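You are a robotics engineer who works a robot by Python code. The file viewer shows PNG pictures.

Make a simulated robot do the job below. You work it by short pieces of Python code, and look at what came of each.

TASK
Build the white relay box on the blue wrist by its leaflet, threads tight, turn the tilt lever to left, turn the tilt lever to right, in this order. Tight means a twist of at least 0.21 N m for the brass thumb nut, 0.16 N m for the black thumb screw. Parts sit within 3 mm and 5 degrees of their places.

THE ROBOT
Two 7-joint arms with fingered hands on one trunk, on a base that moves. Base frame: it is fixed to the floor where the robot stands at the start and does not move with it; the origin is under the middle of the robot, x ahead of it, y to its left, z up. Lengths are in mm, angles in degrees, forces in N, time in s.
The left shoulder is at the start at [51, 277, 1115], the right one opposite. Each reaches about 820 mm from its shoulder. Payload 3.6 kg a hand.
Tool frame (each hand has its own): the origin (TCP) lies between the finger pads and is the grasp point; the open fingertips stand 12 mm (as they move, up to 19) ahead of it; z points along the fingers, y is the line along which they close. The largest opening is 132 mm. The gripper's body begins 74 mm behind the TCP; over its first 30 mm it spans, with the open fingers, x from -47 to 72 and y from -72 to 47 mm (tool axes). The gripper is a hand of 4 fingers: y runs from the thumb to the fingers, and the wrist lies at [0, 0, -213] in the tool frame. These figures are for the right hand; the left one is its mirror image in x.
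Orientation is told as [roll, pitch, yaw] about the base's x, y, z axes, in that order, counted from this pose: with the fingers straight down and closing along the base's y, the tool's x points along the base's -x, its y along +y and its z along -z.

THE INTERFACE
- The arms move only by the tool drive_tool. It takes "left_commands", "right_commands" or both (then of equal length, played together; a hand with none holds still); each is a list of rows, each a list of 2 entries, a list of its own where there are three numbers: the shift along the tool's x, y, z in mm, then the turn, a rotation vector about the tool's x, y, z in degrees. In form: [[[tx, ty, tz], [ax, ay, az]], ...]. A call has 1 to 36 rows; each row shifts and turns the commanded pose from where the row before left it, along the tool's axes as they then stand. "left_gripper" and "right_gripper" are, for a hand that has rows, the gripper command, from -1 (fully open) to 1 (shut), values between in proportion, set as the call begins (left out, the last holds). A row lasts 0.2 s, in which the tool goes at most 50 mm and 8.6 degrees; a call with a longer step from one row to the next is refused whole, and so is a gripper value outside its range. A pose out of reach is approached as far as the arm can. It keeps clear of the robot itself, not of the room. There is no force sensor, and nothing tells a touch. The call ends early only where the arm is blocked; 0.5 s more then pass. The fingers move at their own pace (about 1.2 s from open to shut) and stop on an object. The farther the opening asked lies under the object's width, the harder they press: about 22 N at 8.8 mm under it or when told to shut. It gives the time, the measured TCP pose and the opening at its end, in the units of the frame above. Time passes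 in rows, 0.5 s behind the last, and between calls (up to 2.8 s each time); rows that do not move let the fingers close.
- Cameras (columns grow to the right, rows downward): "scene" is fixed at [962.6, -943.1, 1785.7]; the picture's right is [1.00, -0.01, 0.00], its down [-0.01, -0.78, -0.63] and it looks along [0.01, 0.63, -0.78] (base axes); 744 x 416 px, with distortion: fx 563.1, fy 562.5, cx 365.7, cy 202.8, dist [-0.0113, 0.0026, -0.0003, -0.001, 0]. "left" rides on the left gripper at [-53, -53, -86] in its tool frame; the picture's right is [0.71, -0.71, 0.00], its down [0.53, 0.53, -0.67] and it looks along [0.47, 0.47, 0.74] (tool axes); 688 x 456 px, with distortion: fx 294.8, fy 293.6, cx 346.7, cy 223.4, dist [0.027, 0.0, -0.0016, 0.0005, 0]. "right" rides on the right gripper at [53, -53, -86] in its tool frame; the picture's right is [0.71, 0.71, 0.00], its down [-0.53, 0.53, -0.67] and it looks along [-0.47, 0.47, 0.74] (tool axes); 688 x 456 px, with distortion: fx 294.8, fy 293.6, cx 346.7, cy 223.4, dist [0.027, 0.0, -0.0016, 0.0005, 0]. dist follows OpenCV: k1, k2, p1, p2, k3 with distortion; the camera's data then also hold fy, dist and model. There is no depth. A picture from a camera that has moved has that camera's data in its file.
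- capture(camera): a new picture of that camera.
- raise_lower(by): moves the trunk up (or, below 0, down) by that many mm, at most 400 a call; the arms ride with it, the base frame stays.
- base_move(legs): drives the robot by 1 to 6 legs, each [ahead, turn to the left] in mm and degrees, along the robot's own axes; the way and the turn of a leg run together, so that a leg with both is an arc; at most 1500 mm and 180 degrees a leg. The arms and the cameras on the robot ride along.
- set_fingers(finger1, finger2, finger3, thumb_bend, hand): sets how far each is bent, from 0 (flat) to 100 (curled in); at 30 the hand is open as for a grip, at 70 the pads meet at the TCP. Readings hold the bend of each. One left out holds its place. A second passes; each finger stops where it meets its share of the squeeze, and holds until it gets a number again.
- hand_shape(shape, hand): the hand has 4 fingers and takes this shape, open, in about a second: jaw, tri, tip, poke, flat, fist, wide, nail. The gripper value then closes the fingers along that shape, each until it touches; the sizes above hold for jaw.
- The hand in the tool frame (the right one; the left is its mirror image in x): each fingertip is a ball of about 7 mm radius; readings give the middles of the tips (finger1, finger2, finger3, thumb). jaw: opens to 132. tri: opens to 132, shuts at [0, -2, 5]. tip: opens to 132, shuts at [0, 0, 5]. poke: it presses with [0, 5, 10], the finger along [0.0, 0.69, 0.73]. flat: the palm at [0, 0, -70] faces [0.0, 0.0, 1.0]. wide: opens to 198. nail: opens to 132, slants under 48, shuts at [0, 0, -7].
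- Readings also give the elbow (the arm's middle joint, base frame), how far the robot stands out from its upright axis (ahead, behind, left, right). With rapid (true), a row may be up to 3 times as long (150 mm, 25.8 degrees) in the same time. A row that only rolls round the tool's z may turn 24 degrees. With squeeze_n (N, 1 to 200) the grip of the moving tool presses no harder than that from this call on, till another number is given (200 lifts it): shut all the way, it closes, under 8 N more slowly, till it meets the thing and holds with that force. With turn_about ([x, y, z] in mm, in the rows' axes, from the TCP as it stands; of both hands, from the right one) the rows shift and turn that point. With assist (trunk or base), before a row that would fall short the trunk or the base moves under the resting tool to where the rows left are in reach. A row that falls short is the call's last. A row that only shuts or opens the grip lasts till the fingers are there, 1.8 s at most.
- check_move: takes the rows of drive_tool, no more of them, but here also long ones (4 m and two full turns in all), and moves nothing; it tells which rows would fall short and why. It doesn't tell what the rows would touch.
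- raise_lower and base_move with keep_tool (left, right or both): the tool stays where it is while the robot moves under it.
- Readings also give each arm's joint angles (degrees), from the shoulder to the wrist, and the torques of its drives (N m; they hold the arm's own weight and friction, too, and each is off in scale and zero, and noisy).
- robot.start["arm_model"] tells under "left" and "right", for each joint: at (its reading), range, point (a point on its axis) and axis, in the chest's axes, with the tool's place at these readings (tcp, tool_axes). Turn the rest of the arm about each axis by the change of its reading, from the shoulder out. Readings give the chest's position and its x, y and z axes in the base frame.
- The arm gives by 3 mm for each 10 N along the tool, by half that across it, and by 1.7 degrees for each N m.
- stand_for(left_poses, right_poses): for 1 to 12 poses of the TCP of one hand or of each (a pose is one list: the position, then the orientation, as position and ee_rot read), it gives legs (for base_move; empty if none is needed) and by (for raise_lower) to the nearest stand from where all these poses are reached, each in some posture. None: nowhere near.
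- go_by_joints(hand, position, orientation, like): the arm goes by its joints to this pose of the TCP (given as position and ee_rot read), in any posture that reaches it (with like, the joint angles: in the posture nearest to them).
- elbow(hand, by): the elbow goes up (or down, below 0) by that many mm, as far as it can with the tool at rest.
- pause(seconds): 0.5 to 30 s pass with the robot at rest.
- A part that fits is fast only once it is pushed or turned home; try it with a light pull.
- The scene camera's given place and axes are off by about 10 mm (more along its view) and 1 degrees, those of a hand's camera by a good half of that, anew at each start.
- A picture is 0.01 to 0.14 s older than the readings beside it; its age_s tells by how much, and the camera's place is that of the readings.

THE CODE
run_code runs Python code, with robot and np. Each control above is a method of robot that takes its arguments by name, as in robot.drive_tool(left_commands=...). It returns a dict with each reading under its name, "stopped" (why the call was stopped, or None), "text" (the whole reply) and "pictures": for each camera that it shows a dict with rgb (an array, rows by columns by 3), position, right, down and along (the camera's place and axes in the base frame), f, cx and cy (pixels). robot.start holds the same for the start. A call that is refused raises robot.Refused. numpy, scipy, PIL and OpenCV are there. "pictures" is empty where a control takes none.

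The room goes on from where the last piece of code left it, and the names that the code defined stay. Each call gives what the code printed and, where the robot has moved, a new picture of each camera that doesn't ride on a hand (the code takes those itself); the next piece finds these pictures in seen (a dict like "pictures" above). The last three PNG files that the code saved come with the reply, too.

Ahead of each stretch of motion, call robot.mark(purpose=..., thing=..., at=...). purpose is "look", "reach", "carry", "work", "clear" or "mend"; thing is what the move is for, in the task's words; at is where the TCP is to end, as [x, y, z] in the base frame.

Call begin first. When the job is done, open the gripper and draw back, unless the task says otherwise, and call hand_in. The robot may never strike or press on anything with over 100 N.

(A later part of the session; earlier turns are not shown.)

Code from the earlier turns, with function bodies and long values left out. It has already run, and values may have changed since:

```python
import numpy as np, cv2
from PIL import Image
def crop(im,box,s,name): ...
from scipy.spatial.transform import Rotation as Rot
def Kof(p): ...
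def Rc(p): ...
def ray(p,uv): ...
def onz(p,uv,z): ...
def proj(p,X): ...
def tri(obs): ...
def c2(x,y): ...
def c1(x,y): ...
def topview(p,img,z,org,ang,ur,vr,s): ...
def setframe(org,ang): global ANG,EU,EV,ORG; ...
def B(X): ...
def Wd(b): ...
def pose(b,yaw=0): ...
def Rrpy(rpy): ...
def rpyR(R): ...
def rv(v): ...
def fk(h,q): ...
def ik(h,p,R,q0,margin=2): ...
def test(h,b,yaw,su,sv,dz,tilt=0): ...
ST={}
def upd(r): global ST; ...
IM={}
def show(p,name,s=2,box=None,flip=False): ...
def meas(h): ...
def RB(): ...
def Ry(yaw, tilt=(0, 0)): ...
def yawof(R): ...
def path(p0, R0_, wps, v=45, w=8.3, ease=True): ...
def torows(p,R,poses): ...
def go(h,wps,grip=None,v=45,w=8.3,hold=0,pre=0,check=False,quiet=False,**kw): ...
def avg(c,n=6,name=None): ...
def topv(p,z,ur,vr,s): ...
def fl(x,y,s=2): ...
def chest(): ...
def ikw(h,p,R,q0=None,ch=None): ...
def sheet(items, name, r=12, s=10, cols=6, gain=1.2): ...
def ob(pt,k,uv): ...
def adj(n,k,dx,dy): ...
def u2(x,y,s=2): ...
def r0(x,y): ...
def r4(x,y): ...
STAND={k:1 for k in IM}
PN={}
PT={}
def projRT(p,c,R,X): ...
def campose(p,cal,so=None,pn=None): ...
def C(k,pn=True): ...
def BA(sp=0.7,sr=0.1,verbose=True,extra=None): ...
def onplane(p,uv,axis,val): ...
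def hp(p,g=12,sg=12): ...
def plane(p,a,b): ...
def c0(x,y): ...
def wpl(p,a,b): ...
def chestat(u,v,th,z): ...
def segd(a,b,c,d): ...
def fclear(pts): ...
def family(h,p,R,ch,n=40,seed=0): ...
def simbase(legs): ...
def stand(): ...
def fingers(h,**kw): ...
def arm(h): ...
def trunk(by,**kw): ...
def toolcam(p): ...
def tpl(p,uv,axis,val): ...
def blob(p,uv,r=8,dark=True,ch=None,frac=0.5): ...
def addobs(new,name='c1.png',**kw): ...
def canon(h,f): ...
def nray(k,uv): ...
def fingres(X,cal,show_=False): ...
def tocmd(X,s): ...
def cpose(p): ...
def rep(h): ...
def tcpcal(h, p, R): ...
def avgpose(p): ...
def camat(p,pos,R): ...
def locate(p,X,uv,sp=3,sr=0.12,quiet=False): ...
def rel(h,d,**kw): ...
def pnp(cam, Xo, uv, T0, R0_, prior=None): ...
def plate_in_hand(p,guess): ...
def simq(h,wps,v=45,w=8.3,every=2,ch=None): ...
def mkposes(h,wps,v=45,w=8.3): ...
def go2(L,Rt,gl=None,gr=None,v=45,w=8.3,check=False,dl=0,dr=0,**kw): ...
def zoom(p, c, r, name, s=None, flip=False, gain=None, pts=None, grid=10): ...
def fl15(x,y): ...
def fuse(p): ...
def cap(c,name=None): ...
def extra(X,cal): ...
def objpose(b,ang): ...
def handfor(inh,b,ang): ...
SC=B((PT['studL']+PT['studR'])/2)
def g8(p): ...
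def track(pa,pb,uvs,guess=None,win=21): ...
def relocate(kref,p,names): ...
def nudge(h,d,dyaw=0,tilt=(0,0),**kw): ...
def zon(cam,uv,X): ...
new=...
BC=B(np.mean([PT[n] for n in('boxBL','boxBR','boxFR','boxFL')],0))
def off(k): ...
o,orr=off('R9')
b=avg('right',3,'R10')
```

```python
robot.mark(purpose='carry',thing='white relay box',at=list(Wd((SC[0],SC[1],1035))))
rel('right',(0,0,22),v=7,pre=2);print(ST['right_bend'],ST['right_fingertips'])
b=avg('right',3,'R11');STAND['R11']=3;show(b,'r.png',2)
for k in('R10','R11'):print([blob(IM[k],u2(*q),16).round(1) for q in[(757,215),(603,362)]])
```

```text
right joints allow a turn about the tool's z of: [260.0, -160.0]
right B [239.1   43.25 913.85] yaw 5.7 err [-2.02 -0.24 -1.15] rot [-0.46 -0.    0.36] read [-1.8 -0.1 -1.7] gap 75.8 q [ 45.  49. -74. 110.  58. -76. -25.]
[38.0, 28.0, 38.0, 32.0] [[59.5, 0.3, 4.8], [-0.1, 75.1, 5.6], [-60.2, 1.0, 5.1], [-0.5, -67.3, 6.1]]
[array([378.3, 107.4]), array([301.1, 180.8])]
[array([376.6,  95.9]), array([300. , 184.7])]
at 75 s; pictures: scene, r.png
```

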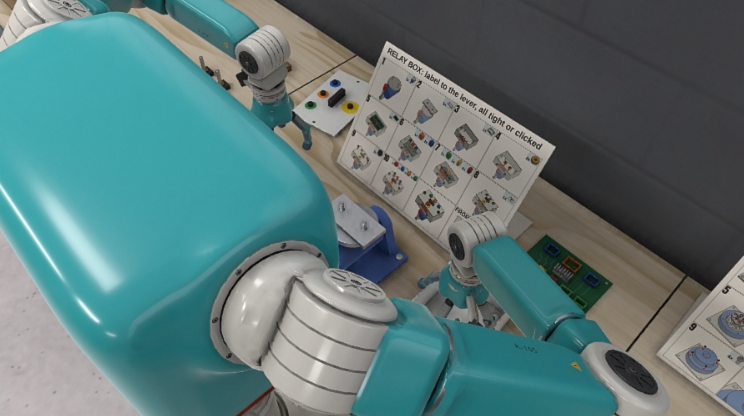

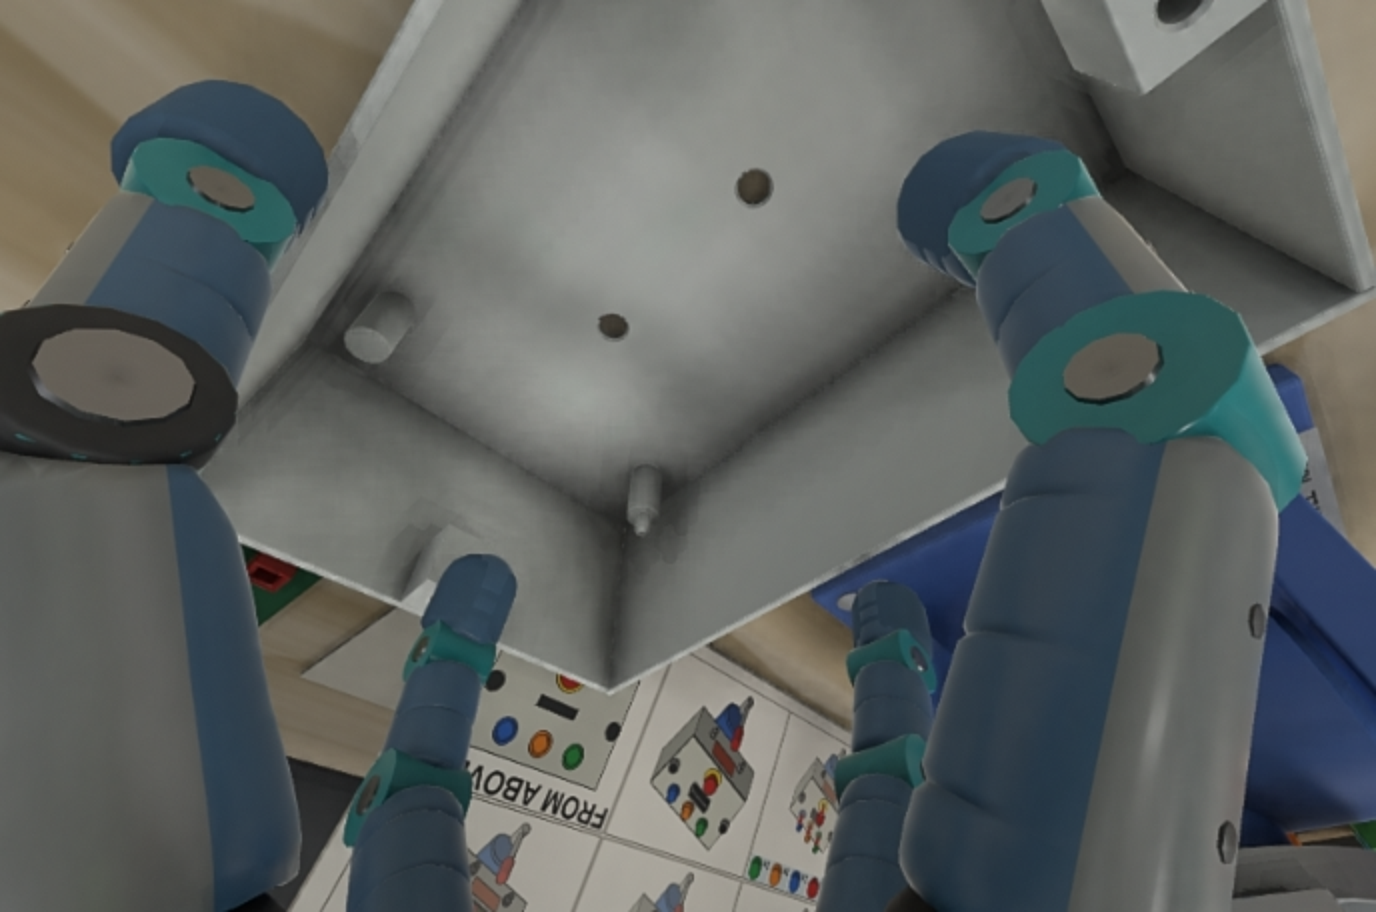

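```python
b=IM['R11'];print(ST['right_shape'])
BOXN=['holeF','holeB','boxBL','boxFL','pinA','soBR']
def boxpose():
    c=np.mean([PT[n] for n in('boxBL','boxBR','boxFR','boxFL')],0);d=B(PT['boxBL'])+B(PT['boxBR'])-B(PT['boxFL'])-B(PT['boxFR']);return objpose(B(c),np.degrees(np.arctan2(d[1],d[0]))+180)
# box frame: origin in the middle of the rim, x to the right and y to the back once the label faces the lever
T0,Rb0=boxpose();print(B(T0),np.degrees(Rot.from_matrix(RB().T@Rb0).as_rotvec()))
BOX={n:Rb0.T@(PT[n]-T0) for n in('boxBL','boxBR','boxFR','boxFL','holeB','holeF','bossB','bossF','pinA','soFL','soBR')}
for n,v in BOX.items():print(n,v)
uv=[blob(b,u2(755,187),16),blob(b,u2(613,326),14),u2(609,694),u2(641,528),u2(369,345)]
T,R,e=pnp(C('R11',False),[BOX[n] for n in('holeF','holeB','boxBL','pinA','soBR')],uv,T0,Rb0,prior=[5,5,1,.2,.2,3])
print(B(T),np.degrees(Rot.from_matrix(RB().T@R).as_rotvec()),e.round(1))
print('static check',proj(C('R11',False),[PT['footBR']]),u2(301,676))
```

```text
fingers
[238.12  44.51 894.41] [  0.    0.  -84.4]
boxBL [-104.64  -69.47   -0.07]
boxBR [-105.06   69.47    0.07]
boxFR [104.78  69.12  -0.03]
boxFL [104.92 -69.12   0.03]
holeB [-30.12   0.23 -72.58]
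holeF [ 29.86   0.2  -72.58]
bossB [-94.25   0.19  -0.24]
bossF [94.19  0.08 -0.08]
pinA [-71.87 -50.94 -42.42]
soFL [ 71.96 -51.15 -49.44]
soBR [-71.27  51.9  -49.08]
[235.    42.45 893.73] [ -0.03  -0.1  -84.6 ] [-0.2  0.1  0.1 -0.2  0.5 -0.2 -0.3  1.  -0.1 -0.5]
static check [[150.15 339.81]] (150.25, 337.75)
at 75 s; pictures: none, as the robot has not moved
```

```python
robot.mark(purpose='mend',thing='white relay box',at=list(Wd((236,43,878))))
fingers('right',finger1=33,finger2=33,finger3=33,thumb_bend=33)
go('right',[((238.3,43.5,913),-39.9),((238.3,43.5,879),-39.9,14)])
print(ST['right_fingertips'])
fingers('right',finger1=12,finger2=12,finger3=12,thumb_bend=12)
b=avg('right',3,'R12');STAND['R12']=3;show(b,'r.png',2)
```

```text
right bend [33.0, 33.0, 33.0, 33.0] tips [[67.4, 0.3, 5.3], [-0.2, 67.7, 6.3], [-67.8, -0.3, 5.7], [0.1, -67.8, 5.1]] gap 81.1
right joints allow a turn about the tool's z of: [220.0, -230.0]
right B [236.83  42.46 878.23] yaw -39.8 err [-1.47 -1.04 -0.77] rot [-0.1   0.12  0.11] read [-1.2 -0.8 -0.3] gap 81.0 q [ 36.  44. -67. 104.  51. -78.  15.]
[[67.4, 0.3, 5.3], [-0.3, 67.7, 5.2], [-67.8, -0.3, 5.7], [0.1, -67.8, 5.1]]
right bend [20.0, 19.0, 19.0, 14.0] tips [[83.2, 0.1, -1.1], [-0.1, 84.2, -0.6], [-84.4, 0.8, -2.2], [0.4, -86.0, -2.9]] gap 104.7
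at 80 s; pictures: scene, r.png
```

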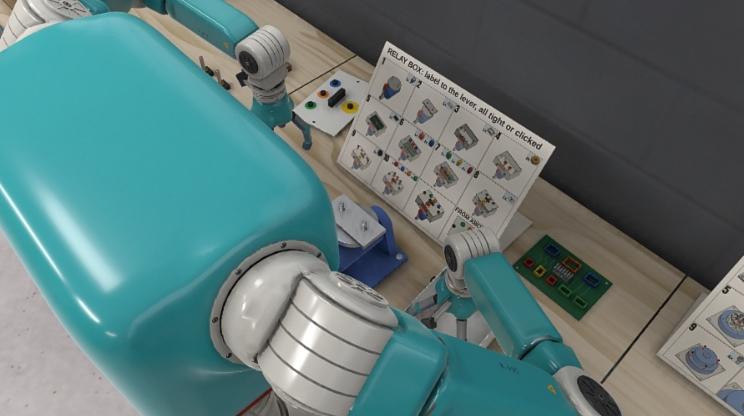

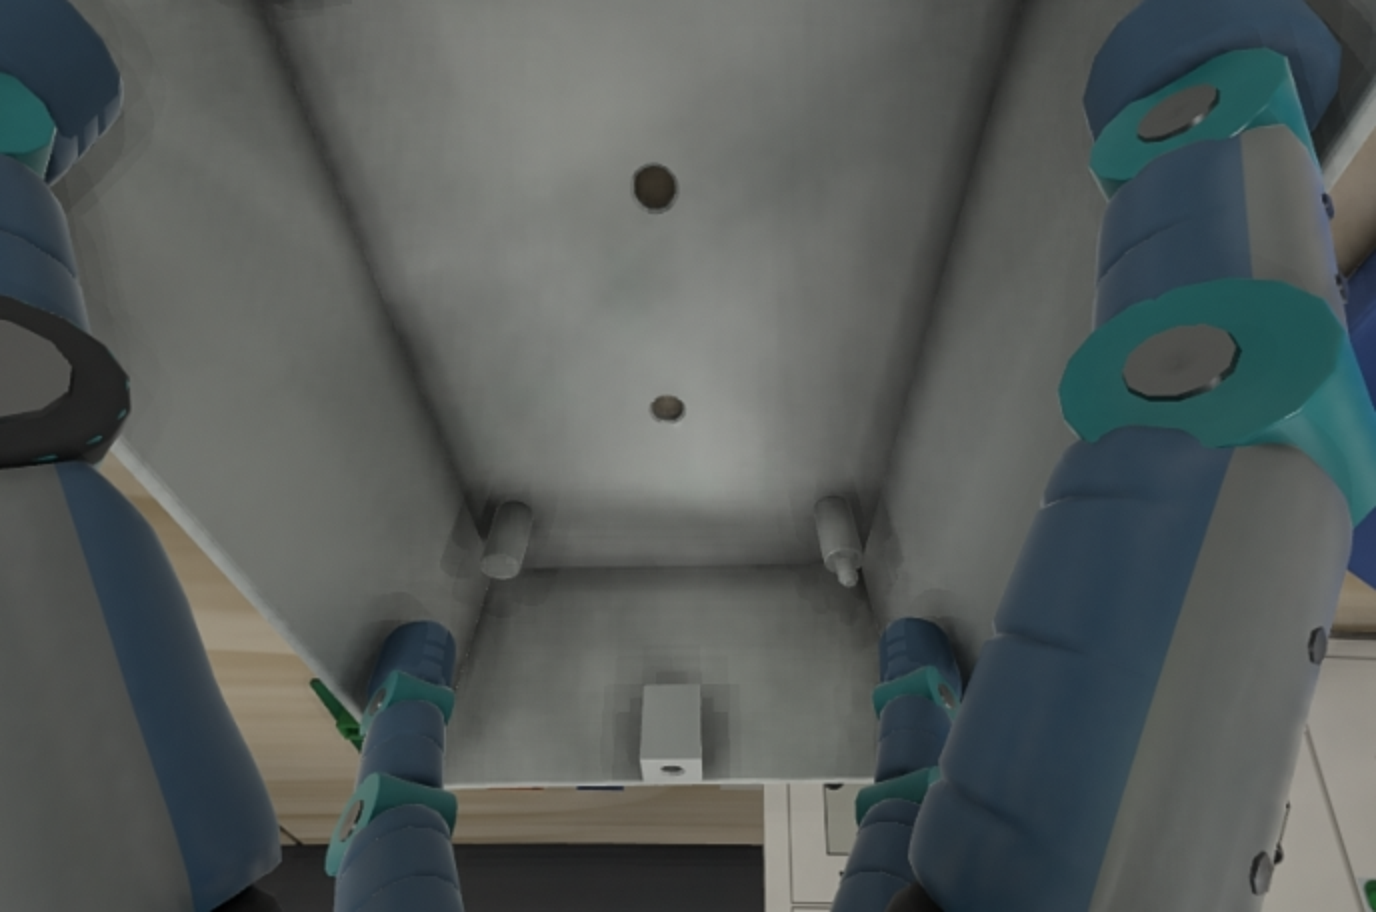

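```python
robot.mark(purpose='carry',thing='white relay box',at=list(Wd((SC[0],SC[1],1018))))
rel('right',(0,0,22),v=7);print(ST['right_bend'],ST['right_fingertips'])
b=avg('right',3,'R13');STAND['R13']=3;show(b,'r.png',1.5)
for k in('R12','R13'):print([blob(IM[k],u2(*q),18).round(1) for q in[(655,187),(667,408)]])
```

```text
right joints allow a turn about the tool's z of: [220.0, -230.0]
right B [237.16  42.92 899.99] yaw -39.7 err [-1.14 -0.58 -1.01] rot [-0.09  0.07  0.22] read [-2.  -0.4 -1.3] gap 104.7 q [ 38.  46. -66. 108.  53. -81.  16.]
[20.0, 19.0, 19.0, 13.0] [[83.2, 0.1, -1.1], [-0.1, 84.2, -0.6], [-84.4, 0.8, -2.2], [0.4, -86.0, -2.9]]
[array([327. ,  93.2]), array([333.4, 203.8])]
[array([326.7,  92.8]), array([333.5, 203.4])]
at 82 s; pictures: scene, r.png
```

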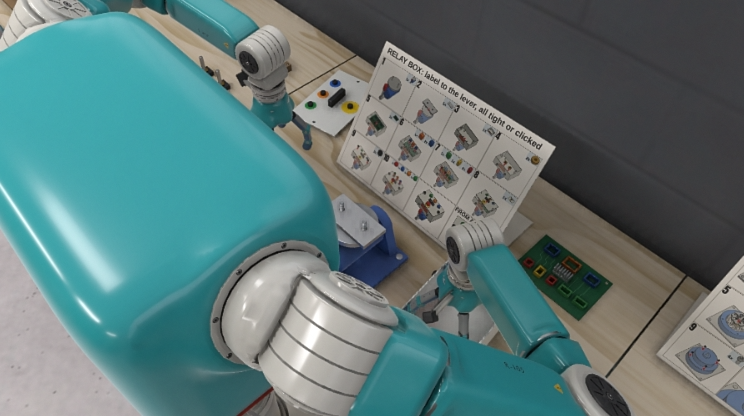

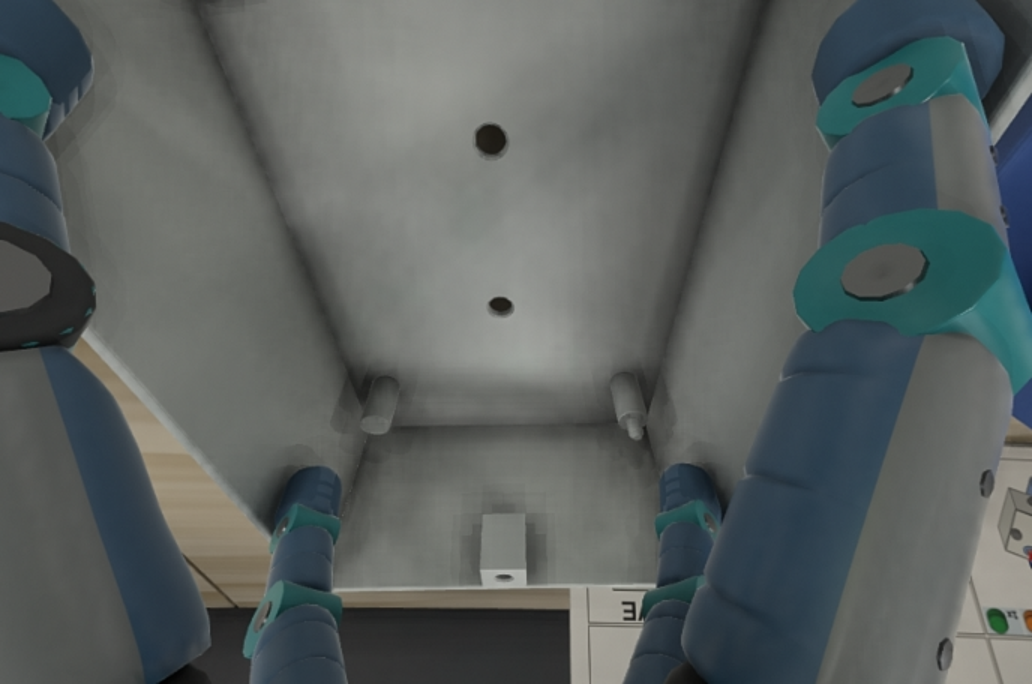

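```python
X,e=tri([(C('L9',False),u2(84,354,1.5)),(C('R5'),fl15(92,481)),(C('S'),c1(133,227))]);print('knob top',B(X),e)
b=IM['R13']
def box_in_hand(b):
    uv=[blob(b,u2(655,187),18,frac=.3),blob(b,u2(667,408),14,frac=.3),blob(b,u2(672,769),8),u2(848,580),u2(500,567)]
    T,R,e=pnp(toolcam(b),[BOX[n] for n in('holeF','holeB','bossB','pinA','soBR')],uv,np.array([0,0,-16.]),Ry(-39.9).T@Rb0,prior=[5,5,5,.5,.5,3])
    print('box in tool',T,'up',R[:,2],'x',R[:,0],e.round(1));return T,R,uv
T,R,uv=box_in_hand(b);HB=(T,R)
sheet([(str(i),b,q) for i,q in enumerate(uv)],'c1.png')
SC=B((PT['studL']+PT['studR'])/2);d=B(PT['studR'])-B(PT['studL']);SA=np.degrees(np.arctan2(d[1],d[0]));print(SC,SA)
pos,R=handfor(HB,(SC[0],SC[1],SC[2]+75.5+5),SA);print(B(pos),rpyR(R),yawof(R))
pb=B(pos)+[1.5,0.3,1]
wp=[((235,45,1000),-20,35),((195,35,1062),yawof(R)-10),(pb+[60,0,6],R,35),(pb,R,20)]
r=go('right',wp,check=True)
```

```text
knob top [   1.97  -98.51 1012.69] [1.2, 2.4, 1.8]
box in tool [ -0.03  -0.47 -16.08] up [ 0.  0. -1.] x [ 0.7  -0.72  0.  ] [-0.1 -0.   0.1 -0.2  0.2 -0.1 -0.2  0.4 -0.  -0. ]
[ -0.9   13.9  982.95] 1.81478141740546
[  -1.19   13.49 1047.37] [ 0.09  0.16 88.13] 46.028904315334216
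18 every row is in reach
right fingertips at the last pose, as now bent (base frame): [[946.0, -411.0, 1049.0], [865.0, -325.0, 1049.0], [951.0, -244.0, 1049.0], [1035.0, -331.0, 1051.0]]
at 82 s; pictures: scene, c1.png
```

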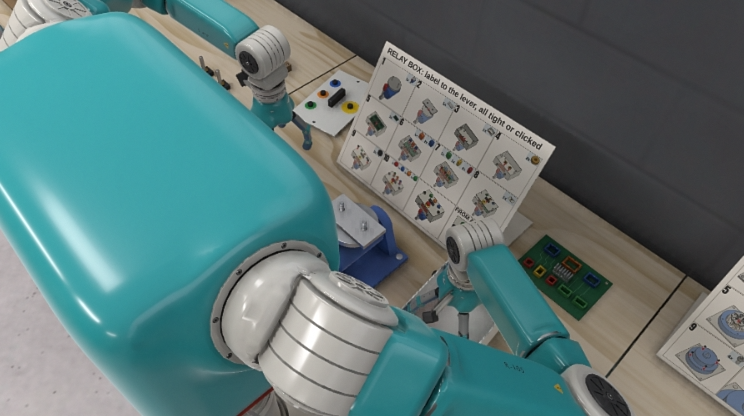

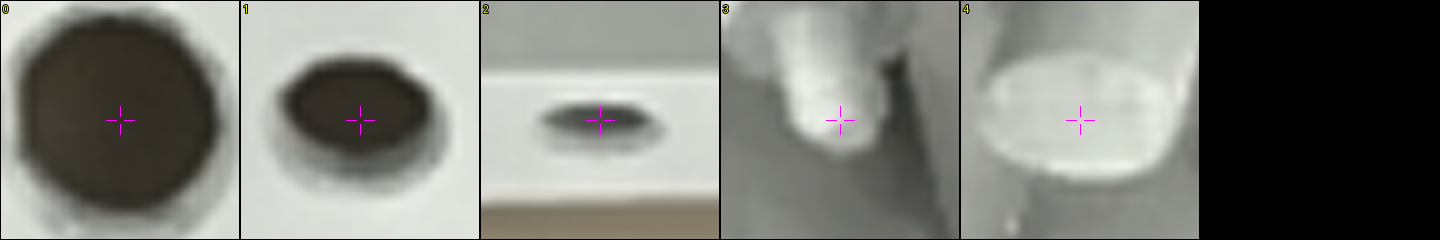

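```python
go('right',wp);print(ST['right_bend'])
a=avg('left',3,'L12');b=avg('right',4,'R14');STAND['L12']=STAND['R14']=3
show(b,'r.png',1.5)
def duo(p,cs,r,name,s=14,pts=None,gain=None):
    ims=[]
    for c in cs:
        zoom(p,c,r,'tmp.png',s=s,pts=pts,gain=gain,grid=5);ims.append(np.array(Image.open('tmp.png')))
    Image.fromarray(np.hstack(ims)).save(name)
    import os;os.remove('tmp.png')
c=C('R14',False);pp=proj(c,[PT['studL'],PT['studR']]);print(pp)
duo(b,[(327,93),(333,204)],20,'c1.png',s=16,pts=pp)
show(a,'l.png',5,(260,250,460,380))
```

```text
right joints allow a turn about the tool's z of: [220.0, -130.0]
right B [  -1.54   13.85 1046.9 ] yaw 45.9 err [-1.85  0.07 -1.47] rot [-0.21 -0.35 -0.09] read [-1.5  0.3 -1.3] gap 104.8 q [ 70.  15. -73. 101.  71. -94. -38.]
[21.0, 19.0, 19.0, 13.0]
[[334.6  195.92]
 [328.18  87.13]]
tmp.png px = (307,73) + xy/16
tmp.png px = (313,184) + xy/16
at 86 s; pictures: scene, r.png, c1.png, l.png
```

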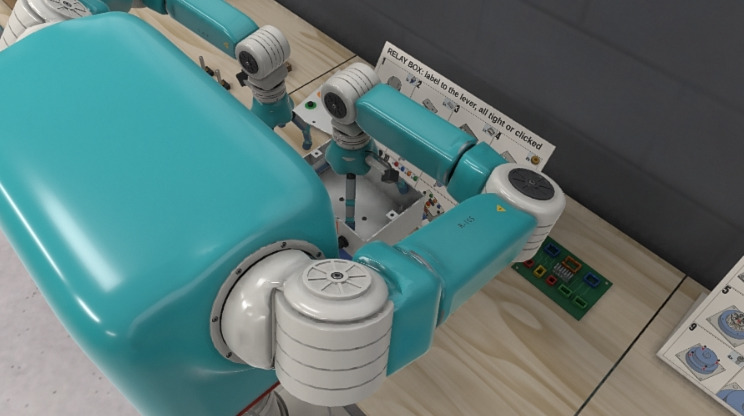

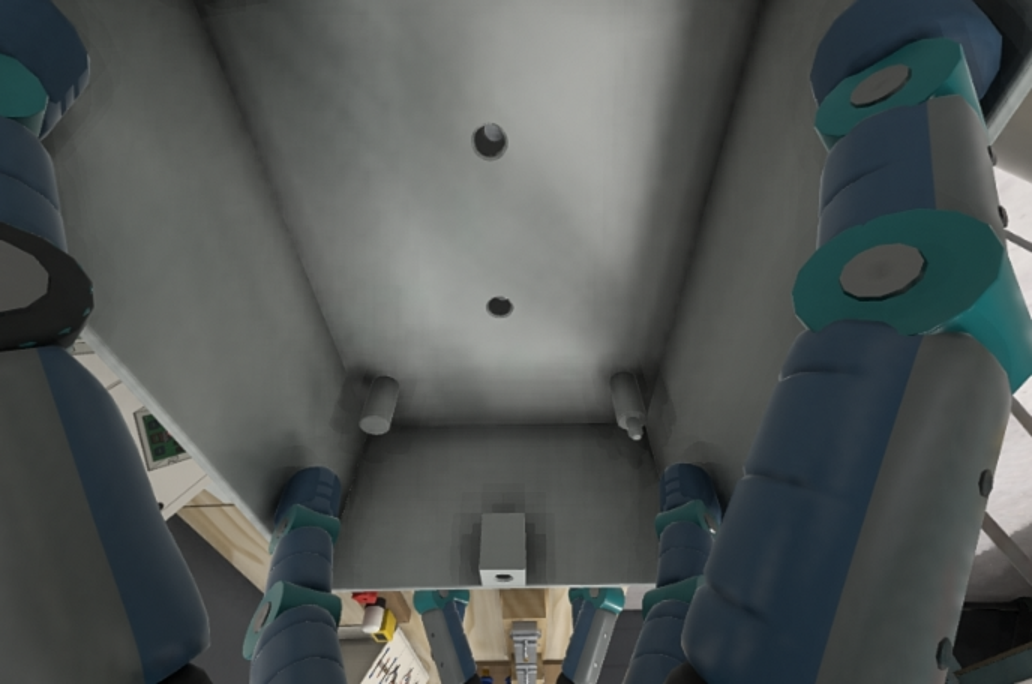

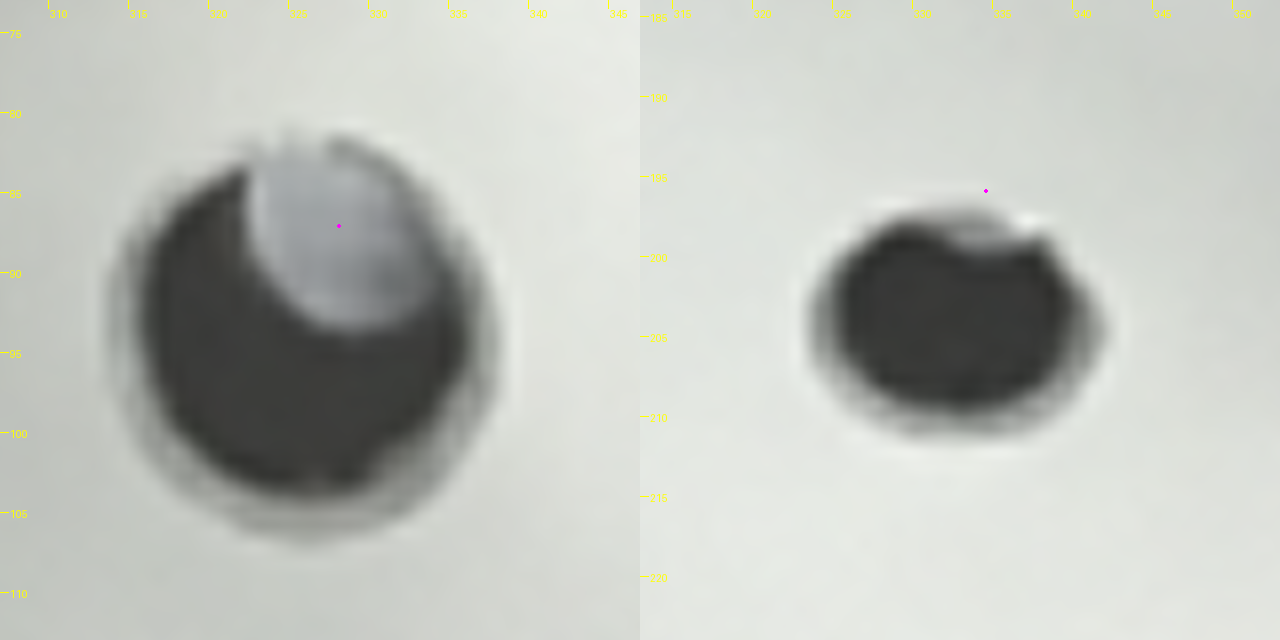

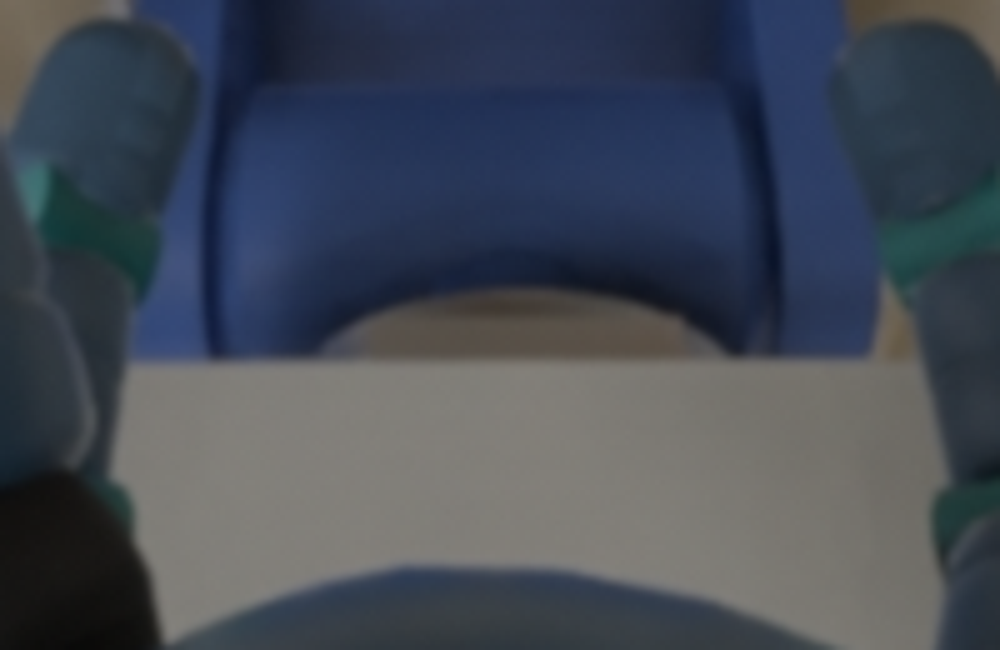

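```python
zfl=b['tcp'][2]+16.08-72.58
hN,hF=onz(c,(326.0,94.0),zfl),onz(c,(332.8,204.2),zfl);sN,sF=onz(c,(328.4,87.5),SC[2]),onz(c,(334.6,195.6),SC[2])
print(zfl,B(hN),B(sN),B(hF),B(sF))
d=(B(sN)+B(sF)-B(hN)-B(hF))/2;dy=np.degrees(((B(sN)-B(sF))[1]-(B(hN)-B(hF))[1])/60);print(d,dy)
p1,R=nudge('right',(d[0],d[1],-2),dy)
go('right',[(p1,R),(p1+[0,0,-7],R,3)])
b=avg('right',3);duo(b,[(327,93),(333,204)],20,'c1.png',s=16);print(ST['right_bend'])
```

```text
990.4042165596928 [ 28.52  15.53 990.4 ] [ 28.94  14.75 982.95] [-31.3   13.82 990.4 ] [-30.67  12.94 982.95]
[ 0.53 -0.83 -7.45] 0.09424662865951407
right joints allow a turn about the tool's z of: [220.0, -130.0]
right B [  -0.91   11.91 1038.01] yaw 46.3 err [-1.75 -1.04 -1.36] rot [-0.24 -0.24  0.22] read [-1.6 -0.8 -1.4] gap 104.8 q [ 70.  15. -74. 101.  70. -93. -39.]
tmp.png px = (307,73) + xy/16
tmp.png px = (313,184) + xy/16
[21.0, 19.0, 19.0, 13.0]
at 87 s; pictures: scene, c1.png
```

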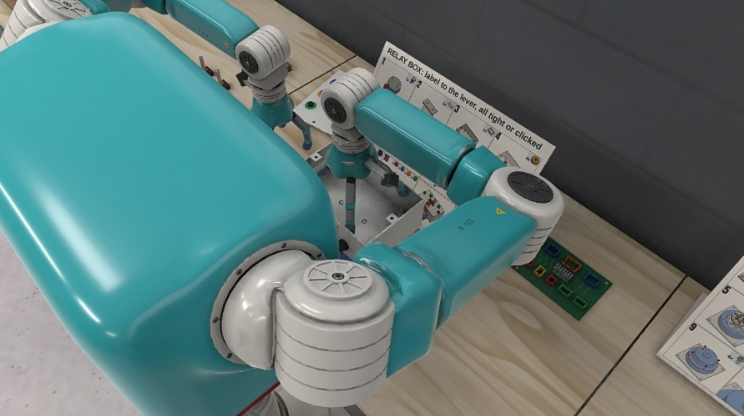

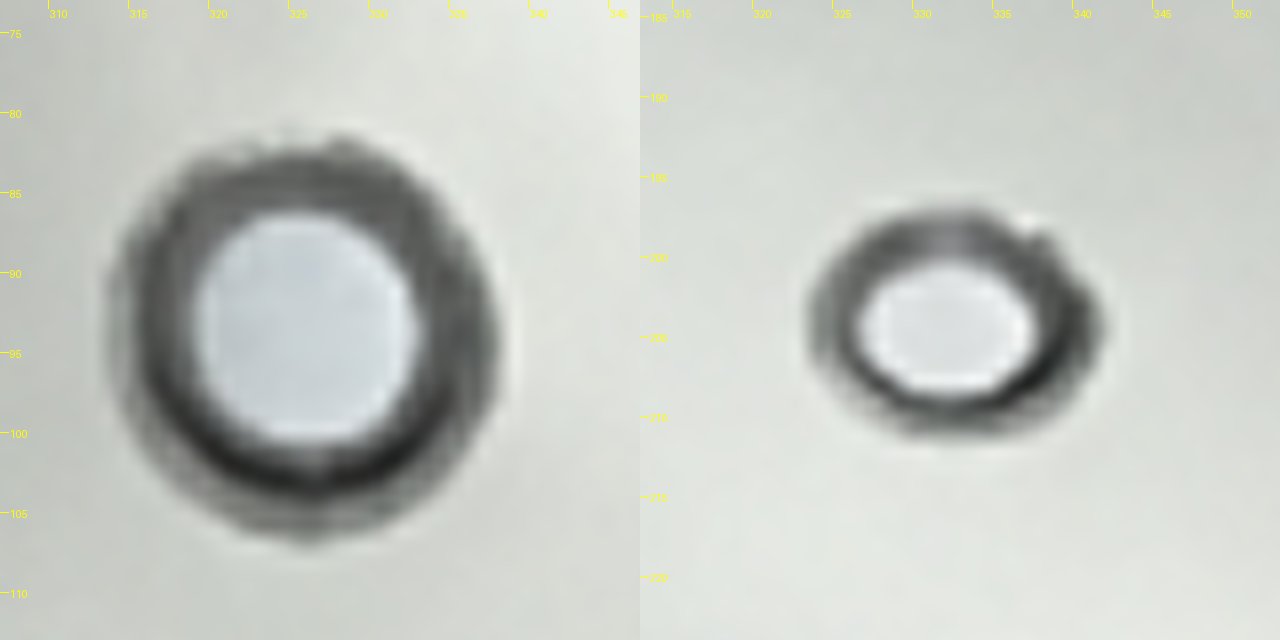

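```python
rel('right',(0,0,-18.5),v=7)
b=avg('right',3,'R15');STAND['R15']=3;print(ST['right_bend'])
print(track(IM['R14'],b,[(336,384),(424,290),(250,284)])-[(336,384),(424,290),(250,284)])
duo(b,[(327,103),(333,214)],30,'c1.png',s=10)
a=avg('left',3);show(a['rgb']*1.5,'l.png',5,(260,250,460,380))
```

```text
right joints allow a turn about the tool's z of: [220.0, -130.0]
right B [  -0.87   11.64 1020.83] yaw 46.3 err [-1.71 -1.31 -0.04] rot [-0.14 -0.19  0.22] read [-2.1 -0.9 -0.1] gap 104.8 q [ 68.  14. -75. 100.  68. -91. -39.]
[21.0, 19.0, 19.0, 13.0]
[[-0.25 -0.11]
 [-0.05 -0.05]
 [-0.05 -0.03]]
tmp.png px = (297,73) + xy/10
tmp.png px = (303,184) + xy/10
at 88 s; pictures: scene, c1.png, l.png
```

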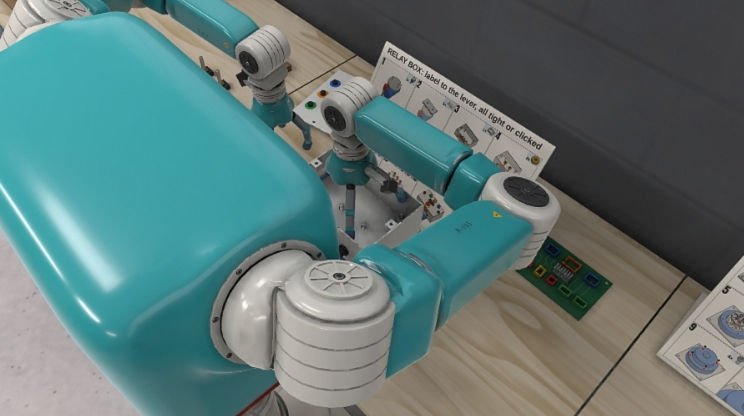

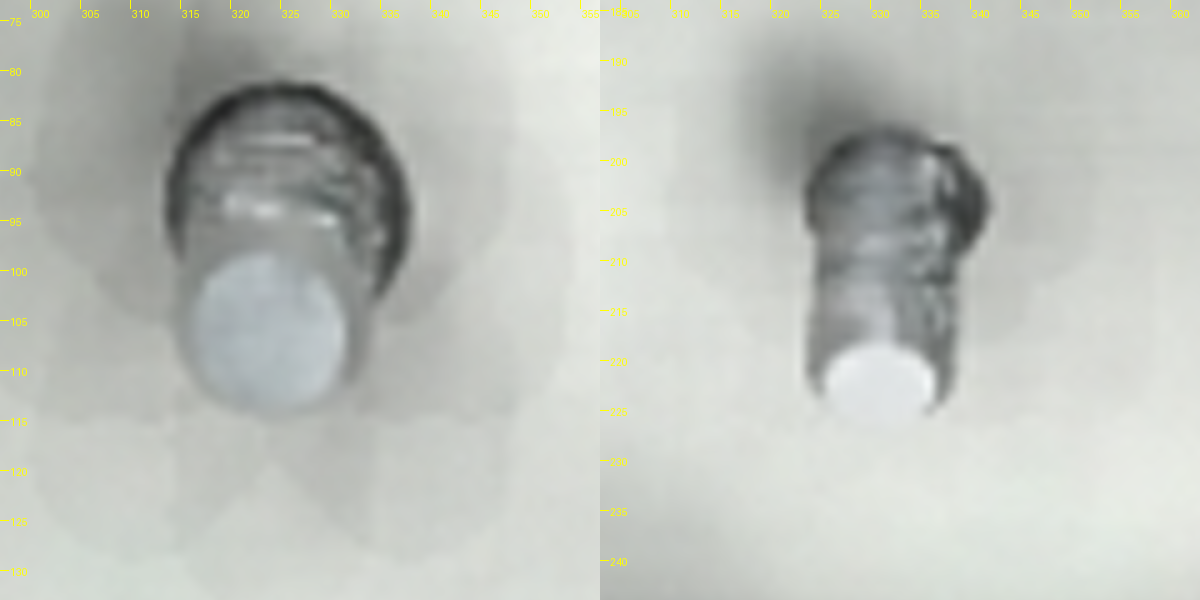

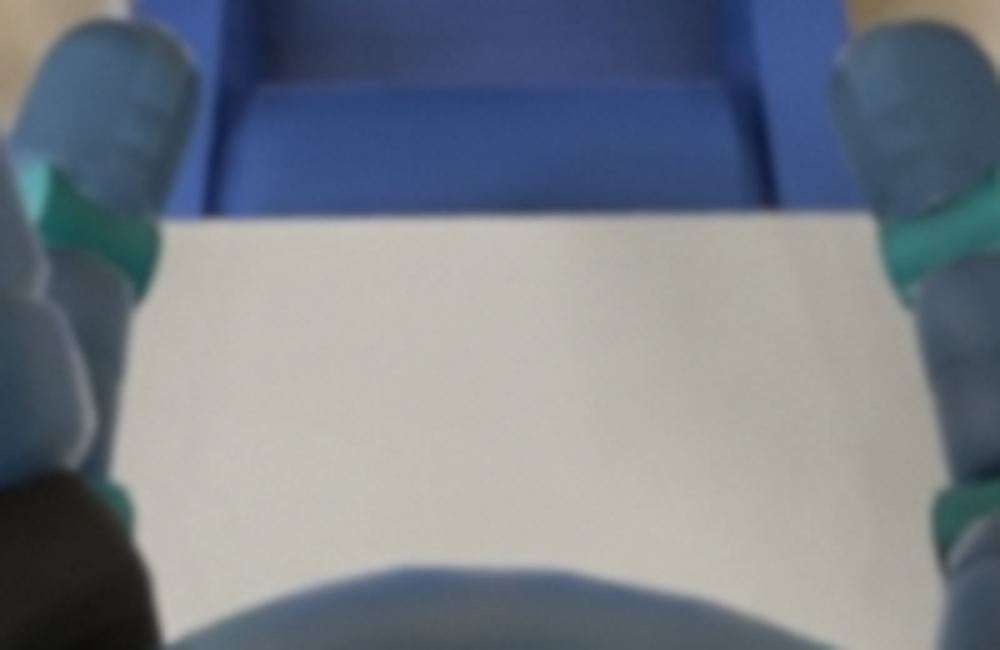

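```python
robot.mark(purpose='clear',thing='white relay box',at=list(Wd((190,14,1110))))
fingers('right',finger1=33,finger2=33,finger3=33,thumb_bend=33)
def G(gap): return 1-2*gap/132
robot.mark(purpose='reach',thing='brass thumb nut',at=list(Wd((-252,-109,855))))
L=[((-252,-109,925),135,30)];Rt=[((1,13,1070),46),((190,14,1110),46)]
r=go2(L,Rt,check=True)
if 'fall short' not in r['text']:
    go2(L,Rt,gl=G(42))
    a=avg('left',3,'L13');b=avg('right',3,'R16');STAND['L13']=STAND['R16']=3
    print(ST['left_bend'],ST['left_fingertips'])
    show(a,'l.png',2);show(b,'r.png',2,flip=True)
```

```text
right bend [21.0, 19.0, 29.0, 12.0] tips [[81.7, 0.5, 0.6], [0.4, 83.3, -0.2], [-73.8, -0.1, 4.4], [0.3, -76.3, 4.0]] gap 96.8
7 every row is in reach
left fingertips at the last pose, as now bent (base frame): [[634.0, -220.0, 918.0], [687.0, -279.0, 918.0], [746.0, -226.0, 918.0], [693.0, -167.0, 919.0]]
right fingertips at the last pose, as now bent (base frame): [[1074.0, -550.0, 1109.0], [994.0, -466.0, 1110.0], [1079.0, -395.0, 1106.0], [1153.0, -471.0, 1106.0]]
left joints allow a turn about the tool's z of: [350.0, -100.0]
right joints allow a turn about the tool's z of: [220.0, -120.0]
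left B [-252.99 -107.1   924.1 ] yaw 134.8 err [-0.99  1.9  -0.9 ] rot [-0.11 -0.04 -0.23] read [-0.1  1.4 -0.5] gap 40.3 q [  34.   66.  -83.  137. -139.   75.  130.]
right B [ 187.06   14.53 1110.09] yaw 46.3 err [-2.94  0.53  0.09] rot [-0.29  0.02  0.32] read [-3.3  0.6  0.3] gap 96.9 q [ 64.  51. -62. 130.  82. -96. -47.]
[58.0, 58.0, 58.0, 58.0] [[-26.8, 0.2, 6.2], [0.2, 27.2, 5.2], [26.9, -0.7, 4.9], [0.1, -28.5, 5.1]]
at 91 s; pictures: scene, l.png, r.png
```

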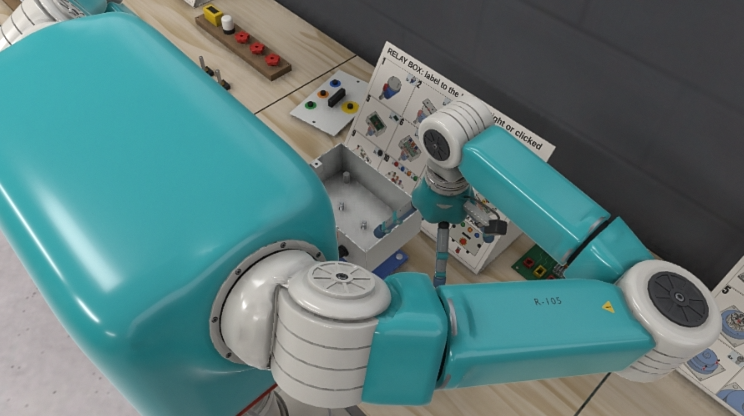

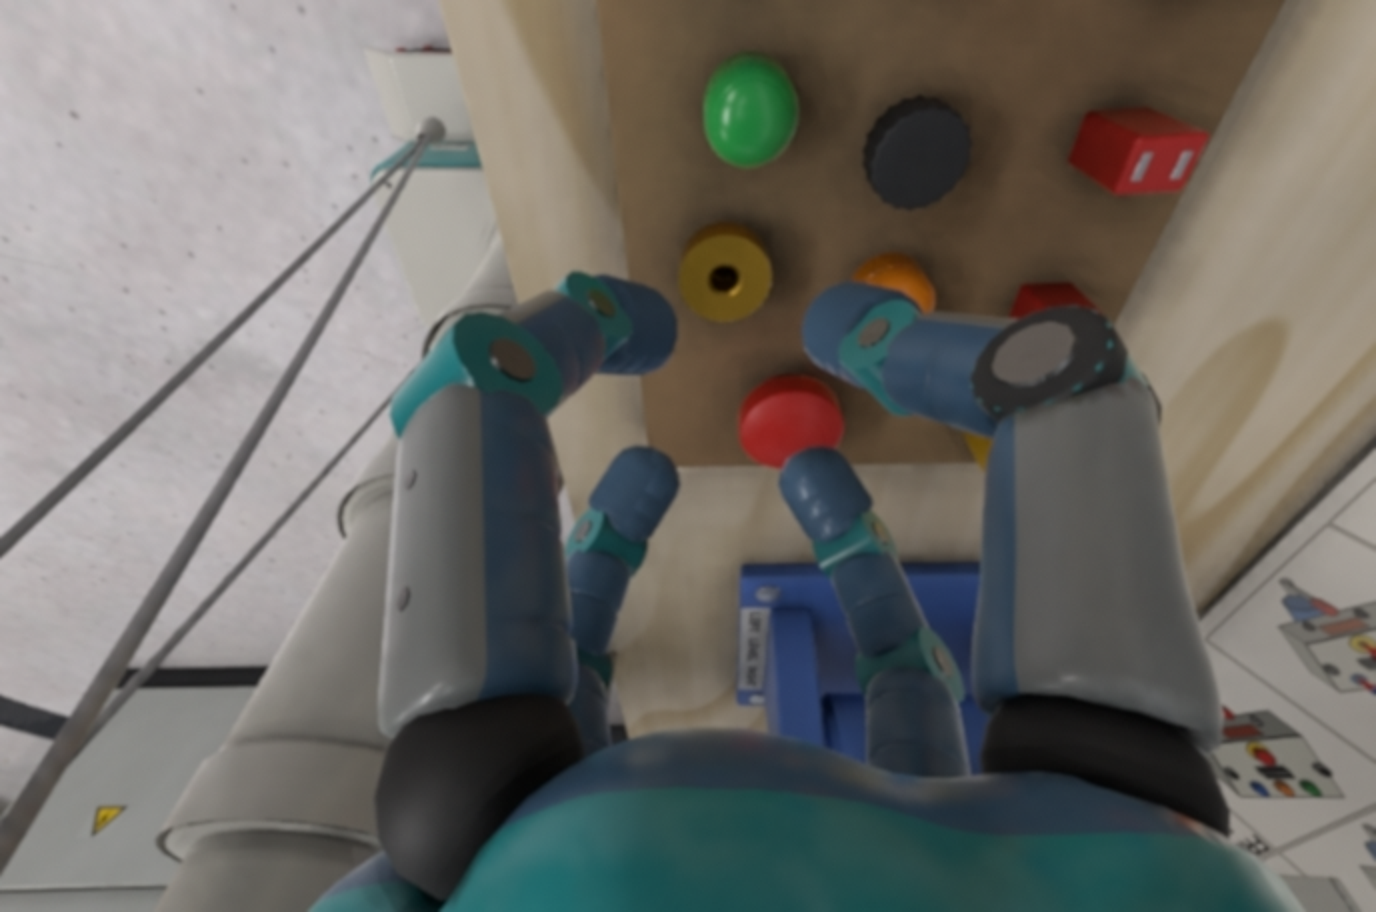

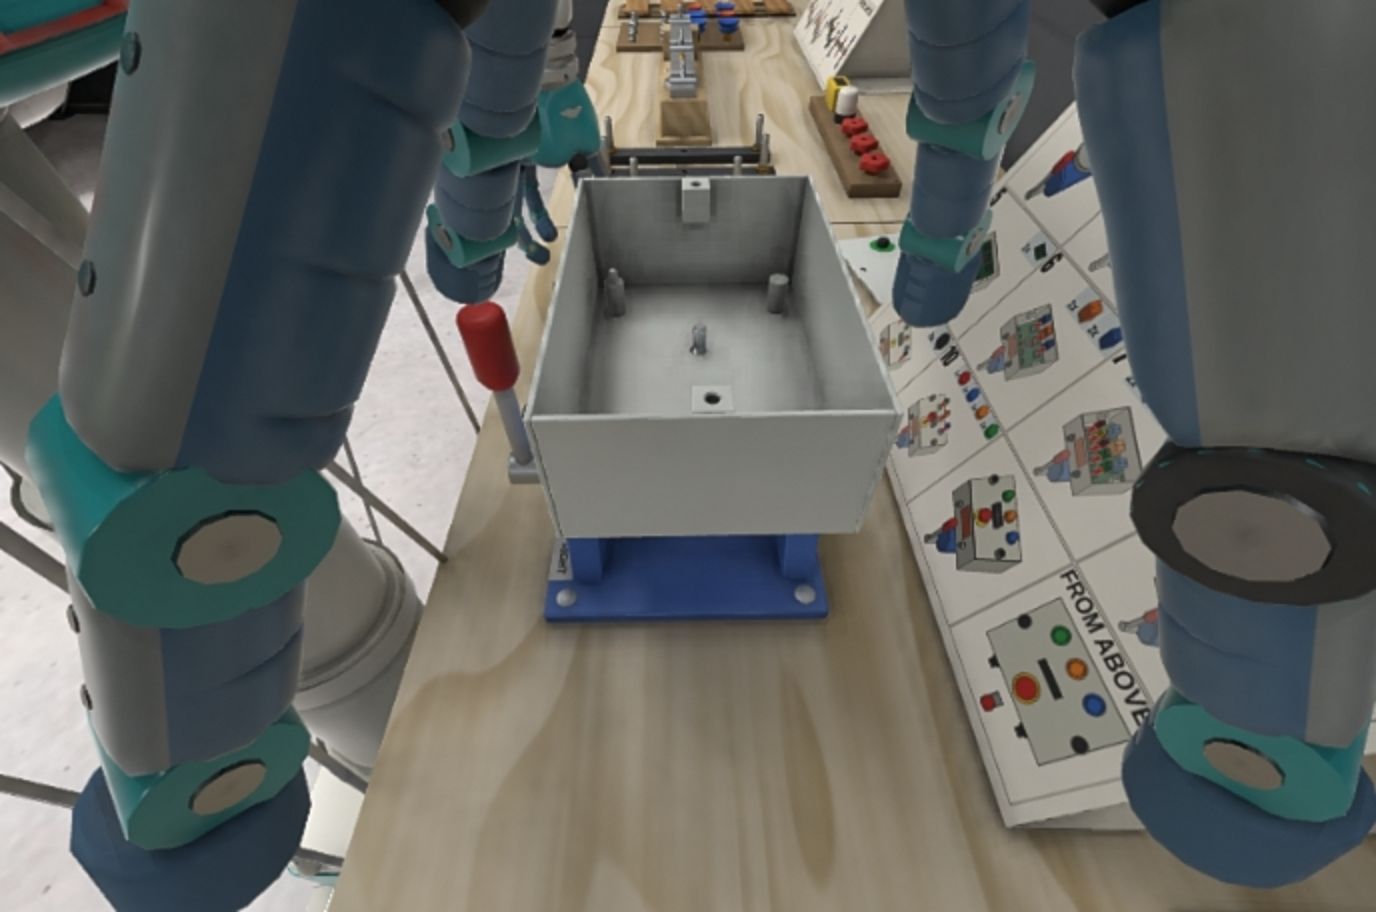

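```python
b=IM['R16'];a=IM['L13']
BOX['pinB']=BOX['pinA']*[-1,-1,1]
new={'wbBR':[('R16',fl(805,594))],'wbFR':[('R16',fl(566,597))],'studL':[('R16',fl(699,327))],'nutB':[('L13',u2(725,279))],'wbFL':[('L13',u2(767,594))],
 'scrR':[('L13',u2(917,157)),('R0',r0(490,412)),('L1',u2(735,364))],'knob':[('R16',fl(479,312)),('L9',u2(84,354,1.5)),('R5',fl15(92,481)),('S',c1(133,227))]}
addobs(new)
BA(sp=1.0,sr=0.2,extra=extra,verbose=0)
uv=[blob(b,fl(712,398),8),blob(b,fl(695,184),5),fl(529,418),fl(902,412),fl(579,178),fl(810,176)]
T,R,e=pnp(C('R16'),[BOX[n] for n in('bossF','bossB','boxFL','boxFR','boxBL','boxBR')],uv,*objpose((SC[0],SC[1],1037),SA))
print('box',B(T),np.degrees(Rot.from_matrix(RB().T@R).as_rotvec()),e.round(1));print('studs',B(PT['studL']),B(PT['studR']))
print('knuckle',tpl(a,u2(511,358),1,-7.57),'distal',tpl(a,u2(599,301),1,-6.9),'f3',tpl(a,u2(938,659),1,-7.57),tpl(a,u2(878,531),1,-6.9),'thumb',tpl(a,u2(1034,354),0,-9))
c=C('L13');n=B(PT['nutB']);print('nut',n,'dia',np.linalg.norm(onz(c,u2(679,277),n[2])-onz(c,u2(773,277),n[2])),off('L13'),B(PT['scrR']),B(PT['trayBRs']))
zoom(a,u2(725,275),35,'c2.png');zoom(IM['R0'],r0(871,215),22,'c3.png')
```

```text
box [  -4.86   14.32 1034.63] [-0.34  0.02  2.24] [-1.   0.8 -0.2 -0.5  0.6 -0.4  0.4 -0.4 -0.2  0.   0.3  0.5]
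studs [-30.83  13.07 982.82] [ 29.12  14.89 982.93]
knuckle [-48.6   -7.57 -33.59] distal [-39.54  -6.9   -6.98] f3 [ 46.41  -7.57 -33.5 ] [38.13 -6.9  -6.74] thumb [ -9.   -49.89 -35.18]
nut [-251.87 -108.23  851.93] dia 27.54693323204767 (array([-1.68,  0.97, -0.89]), array([-0.19,  0.09, -0.24])) [-284.4   -59.83  850.13] [-173.43   16.06  838.54]
c2.png px = (327,102) + xy/17
c3.png px = (295,161) + xy/27
at 91 s; pictures: c1.png, c2.png, c3.png
```

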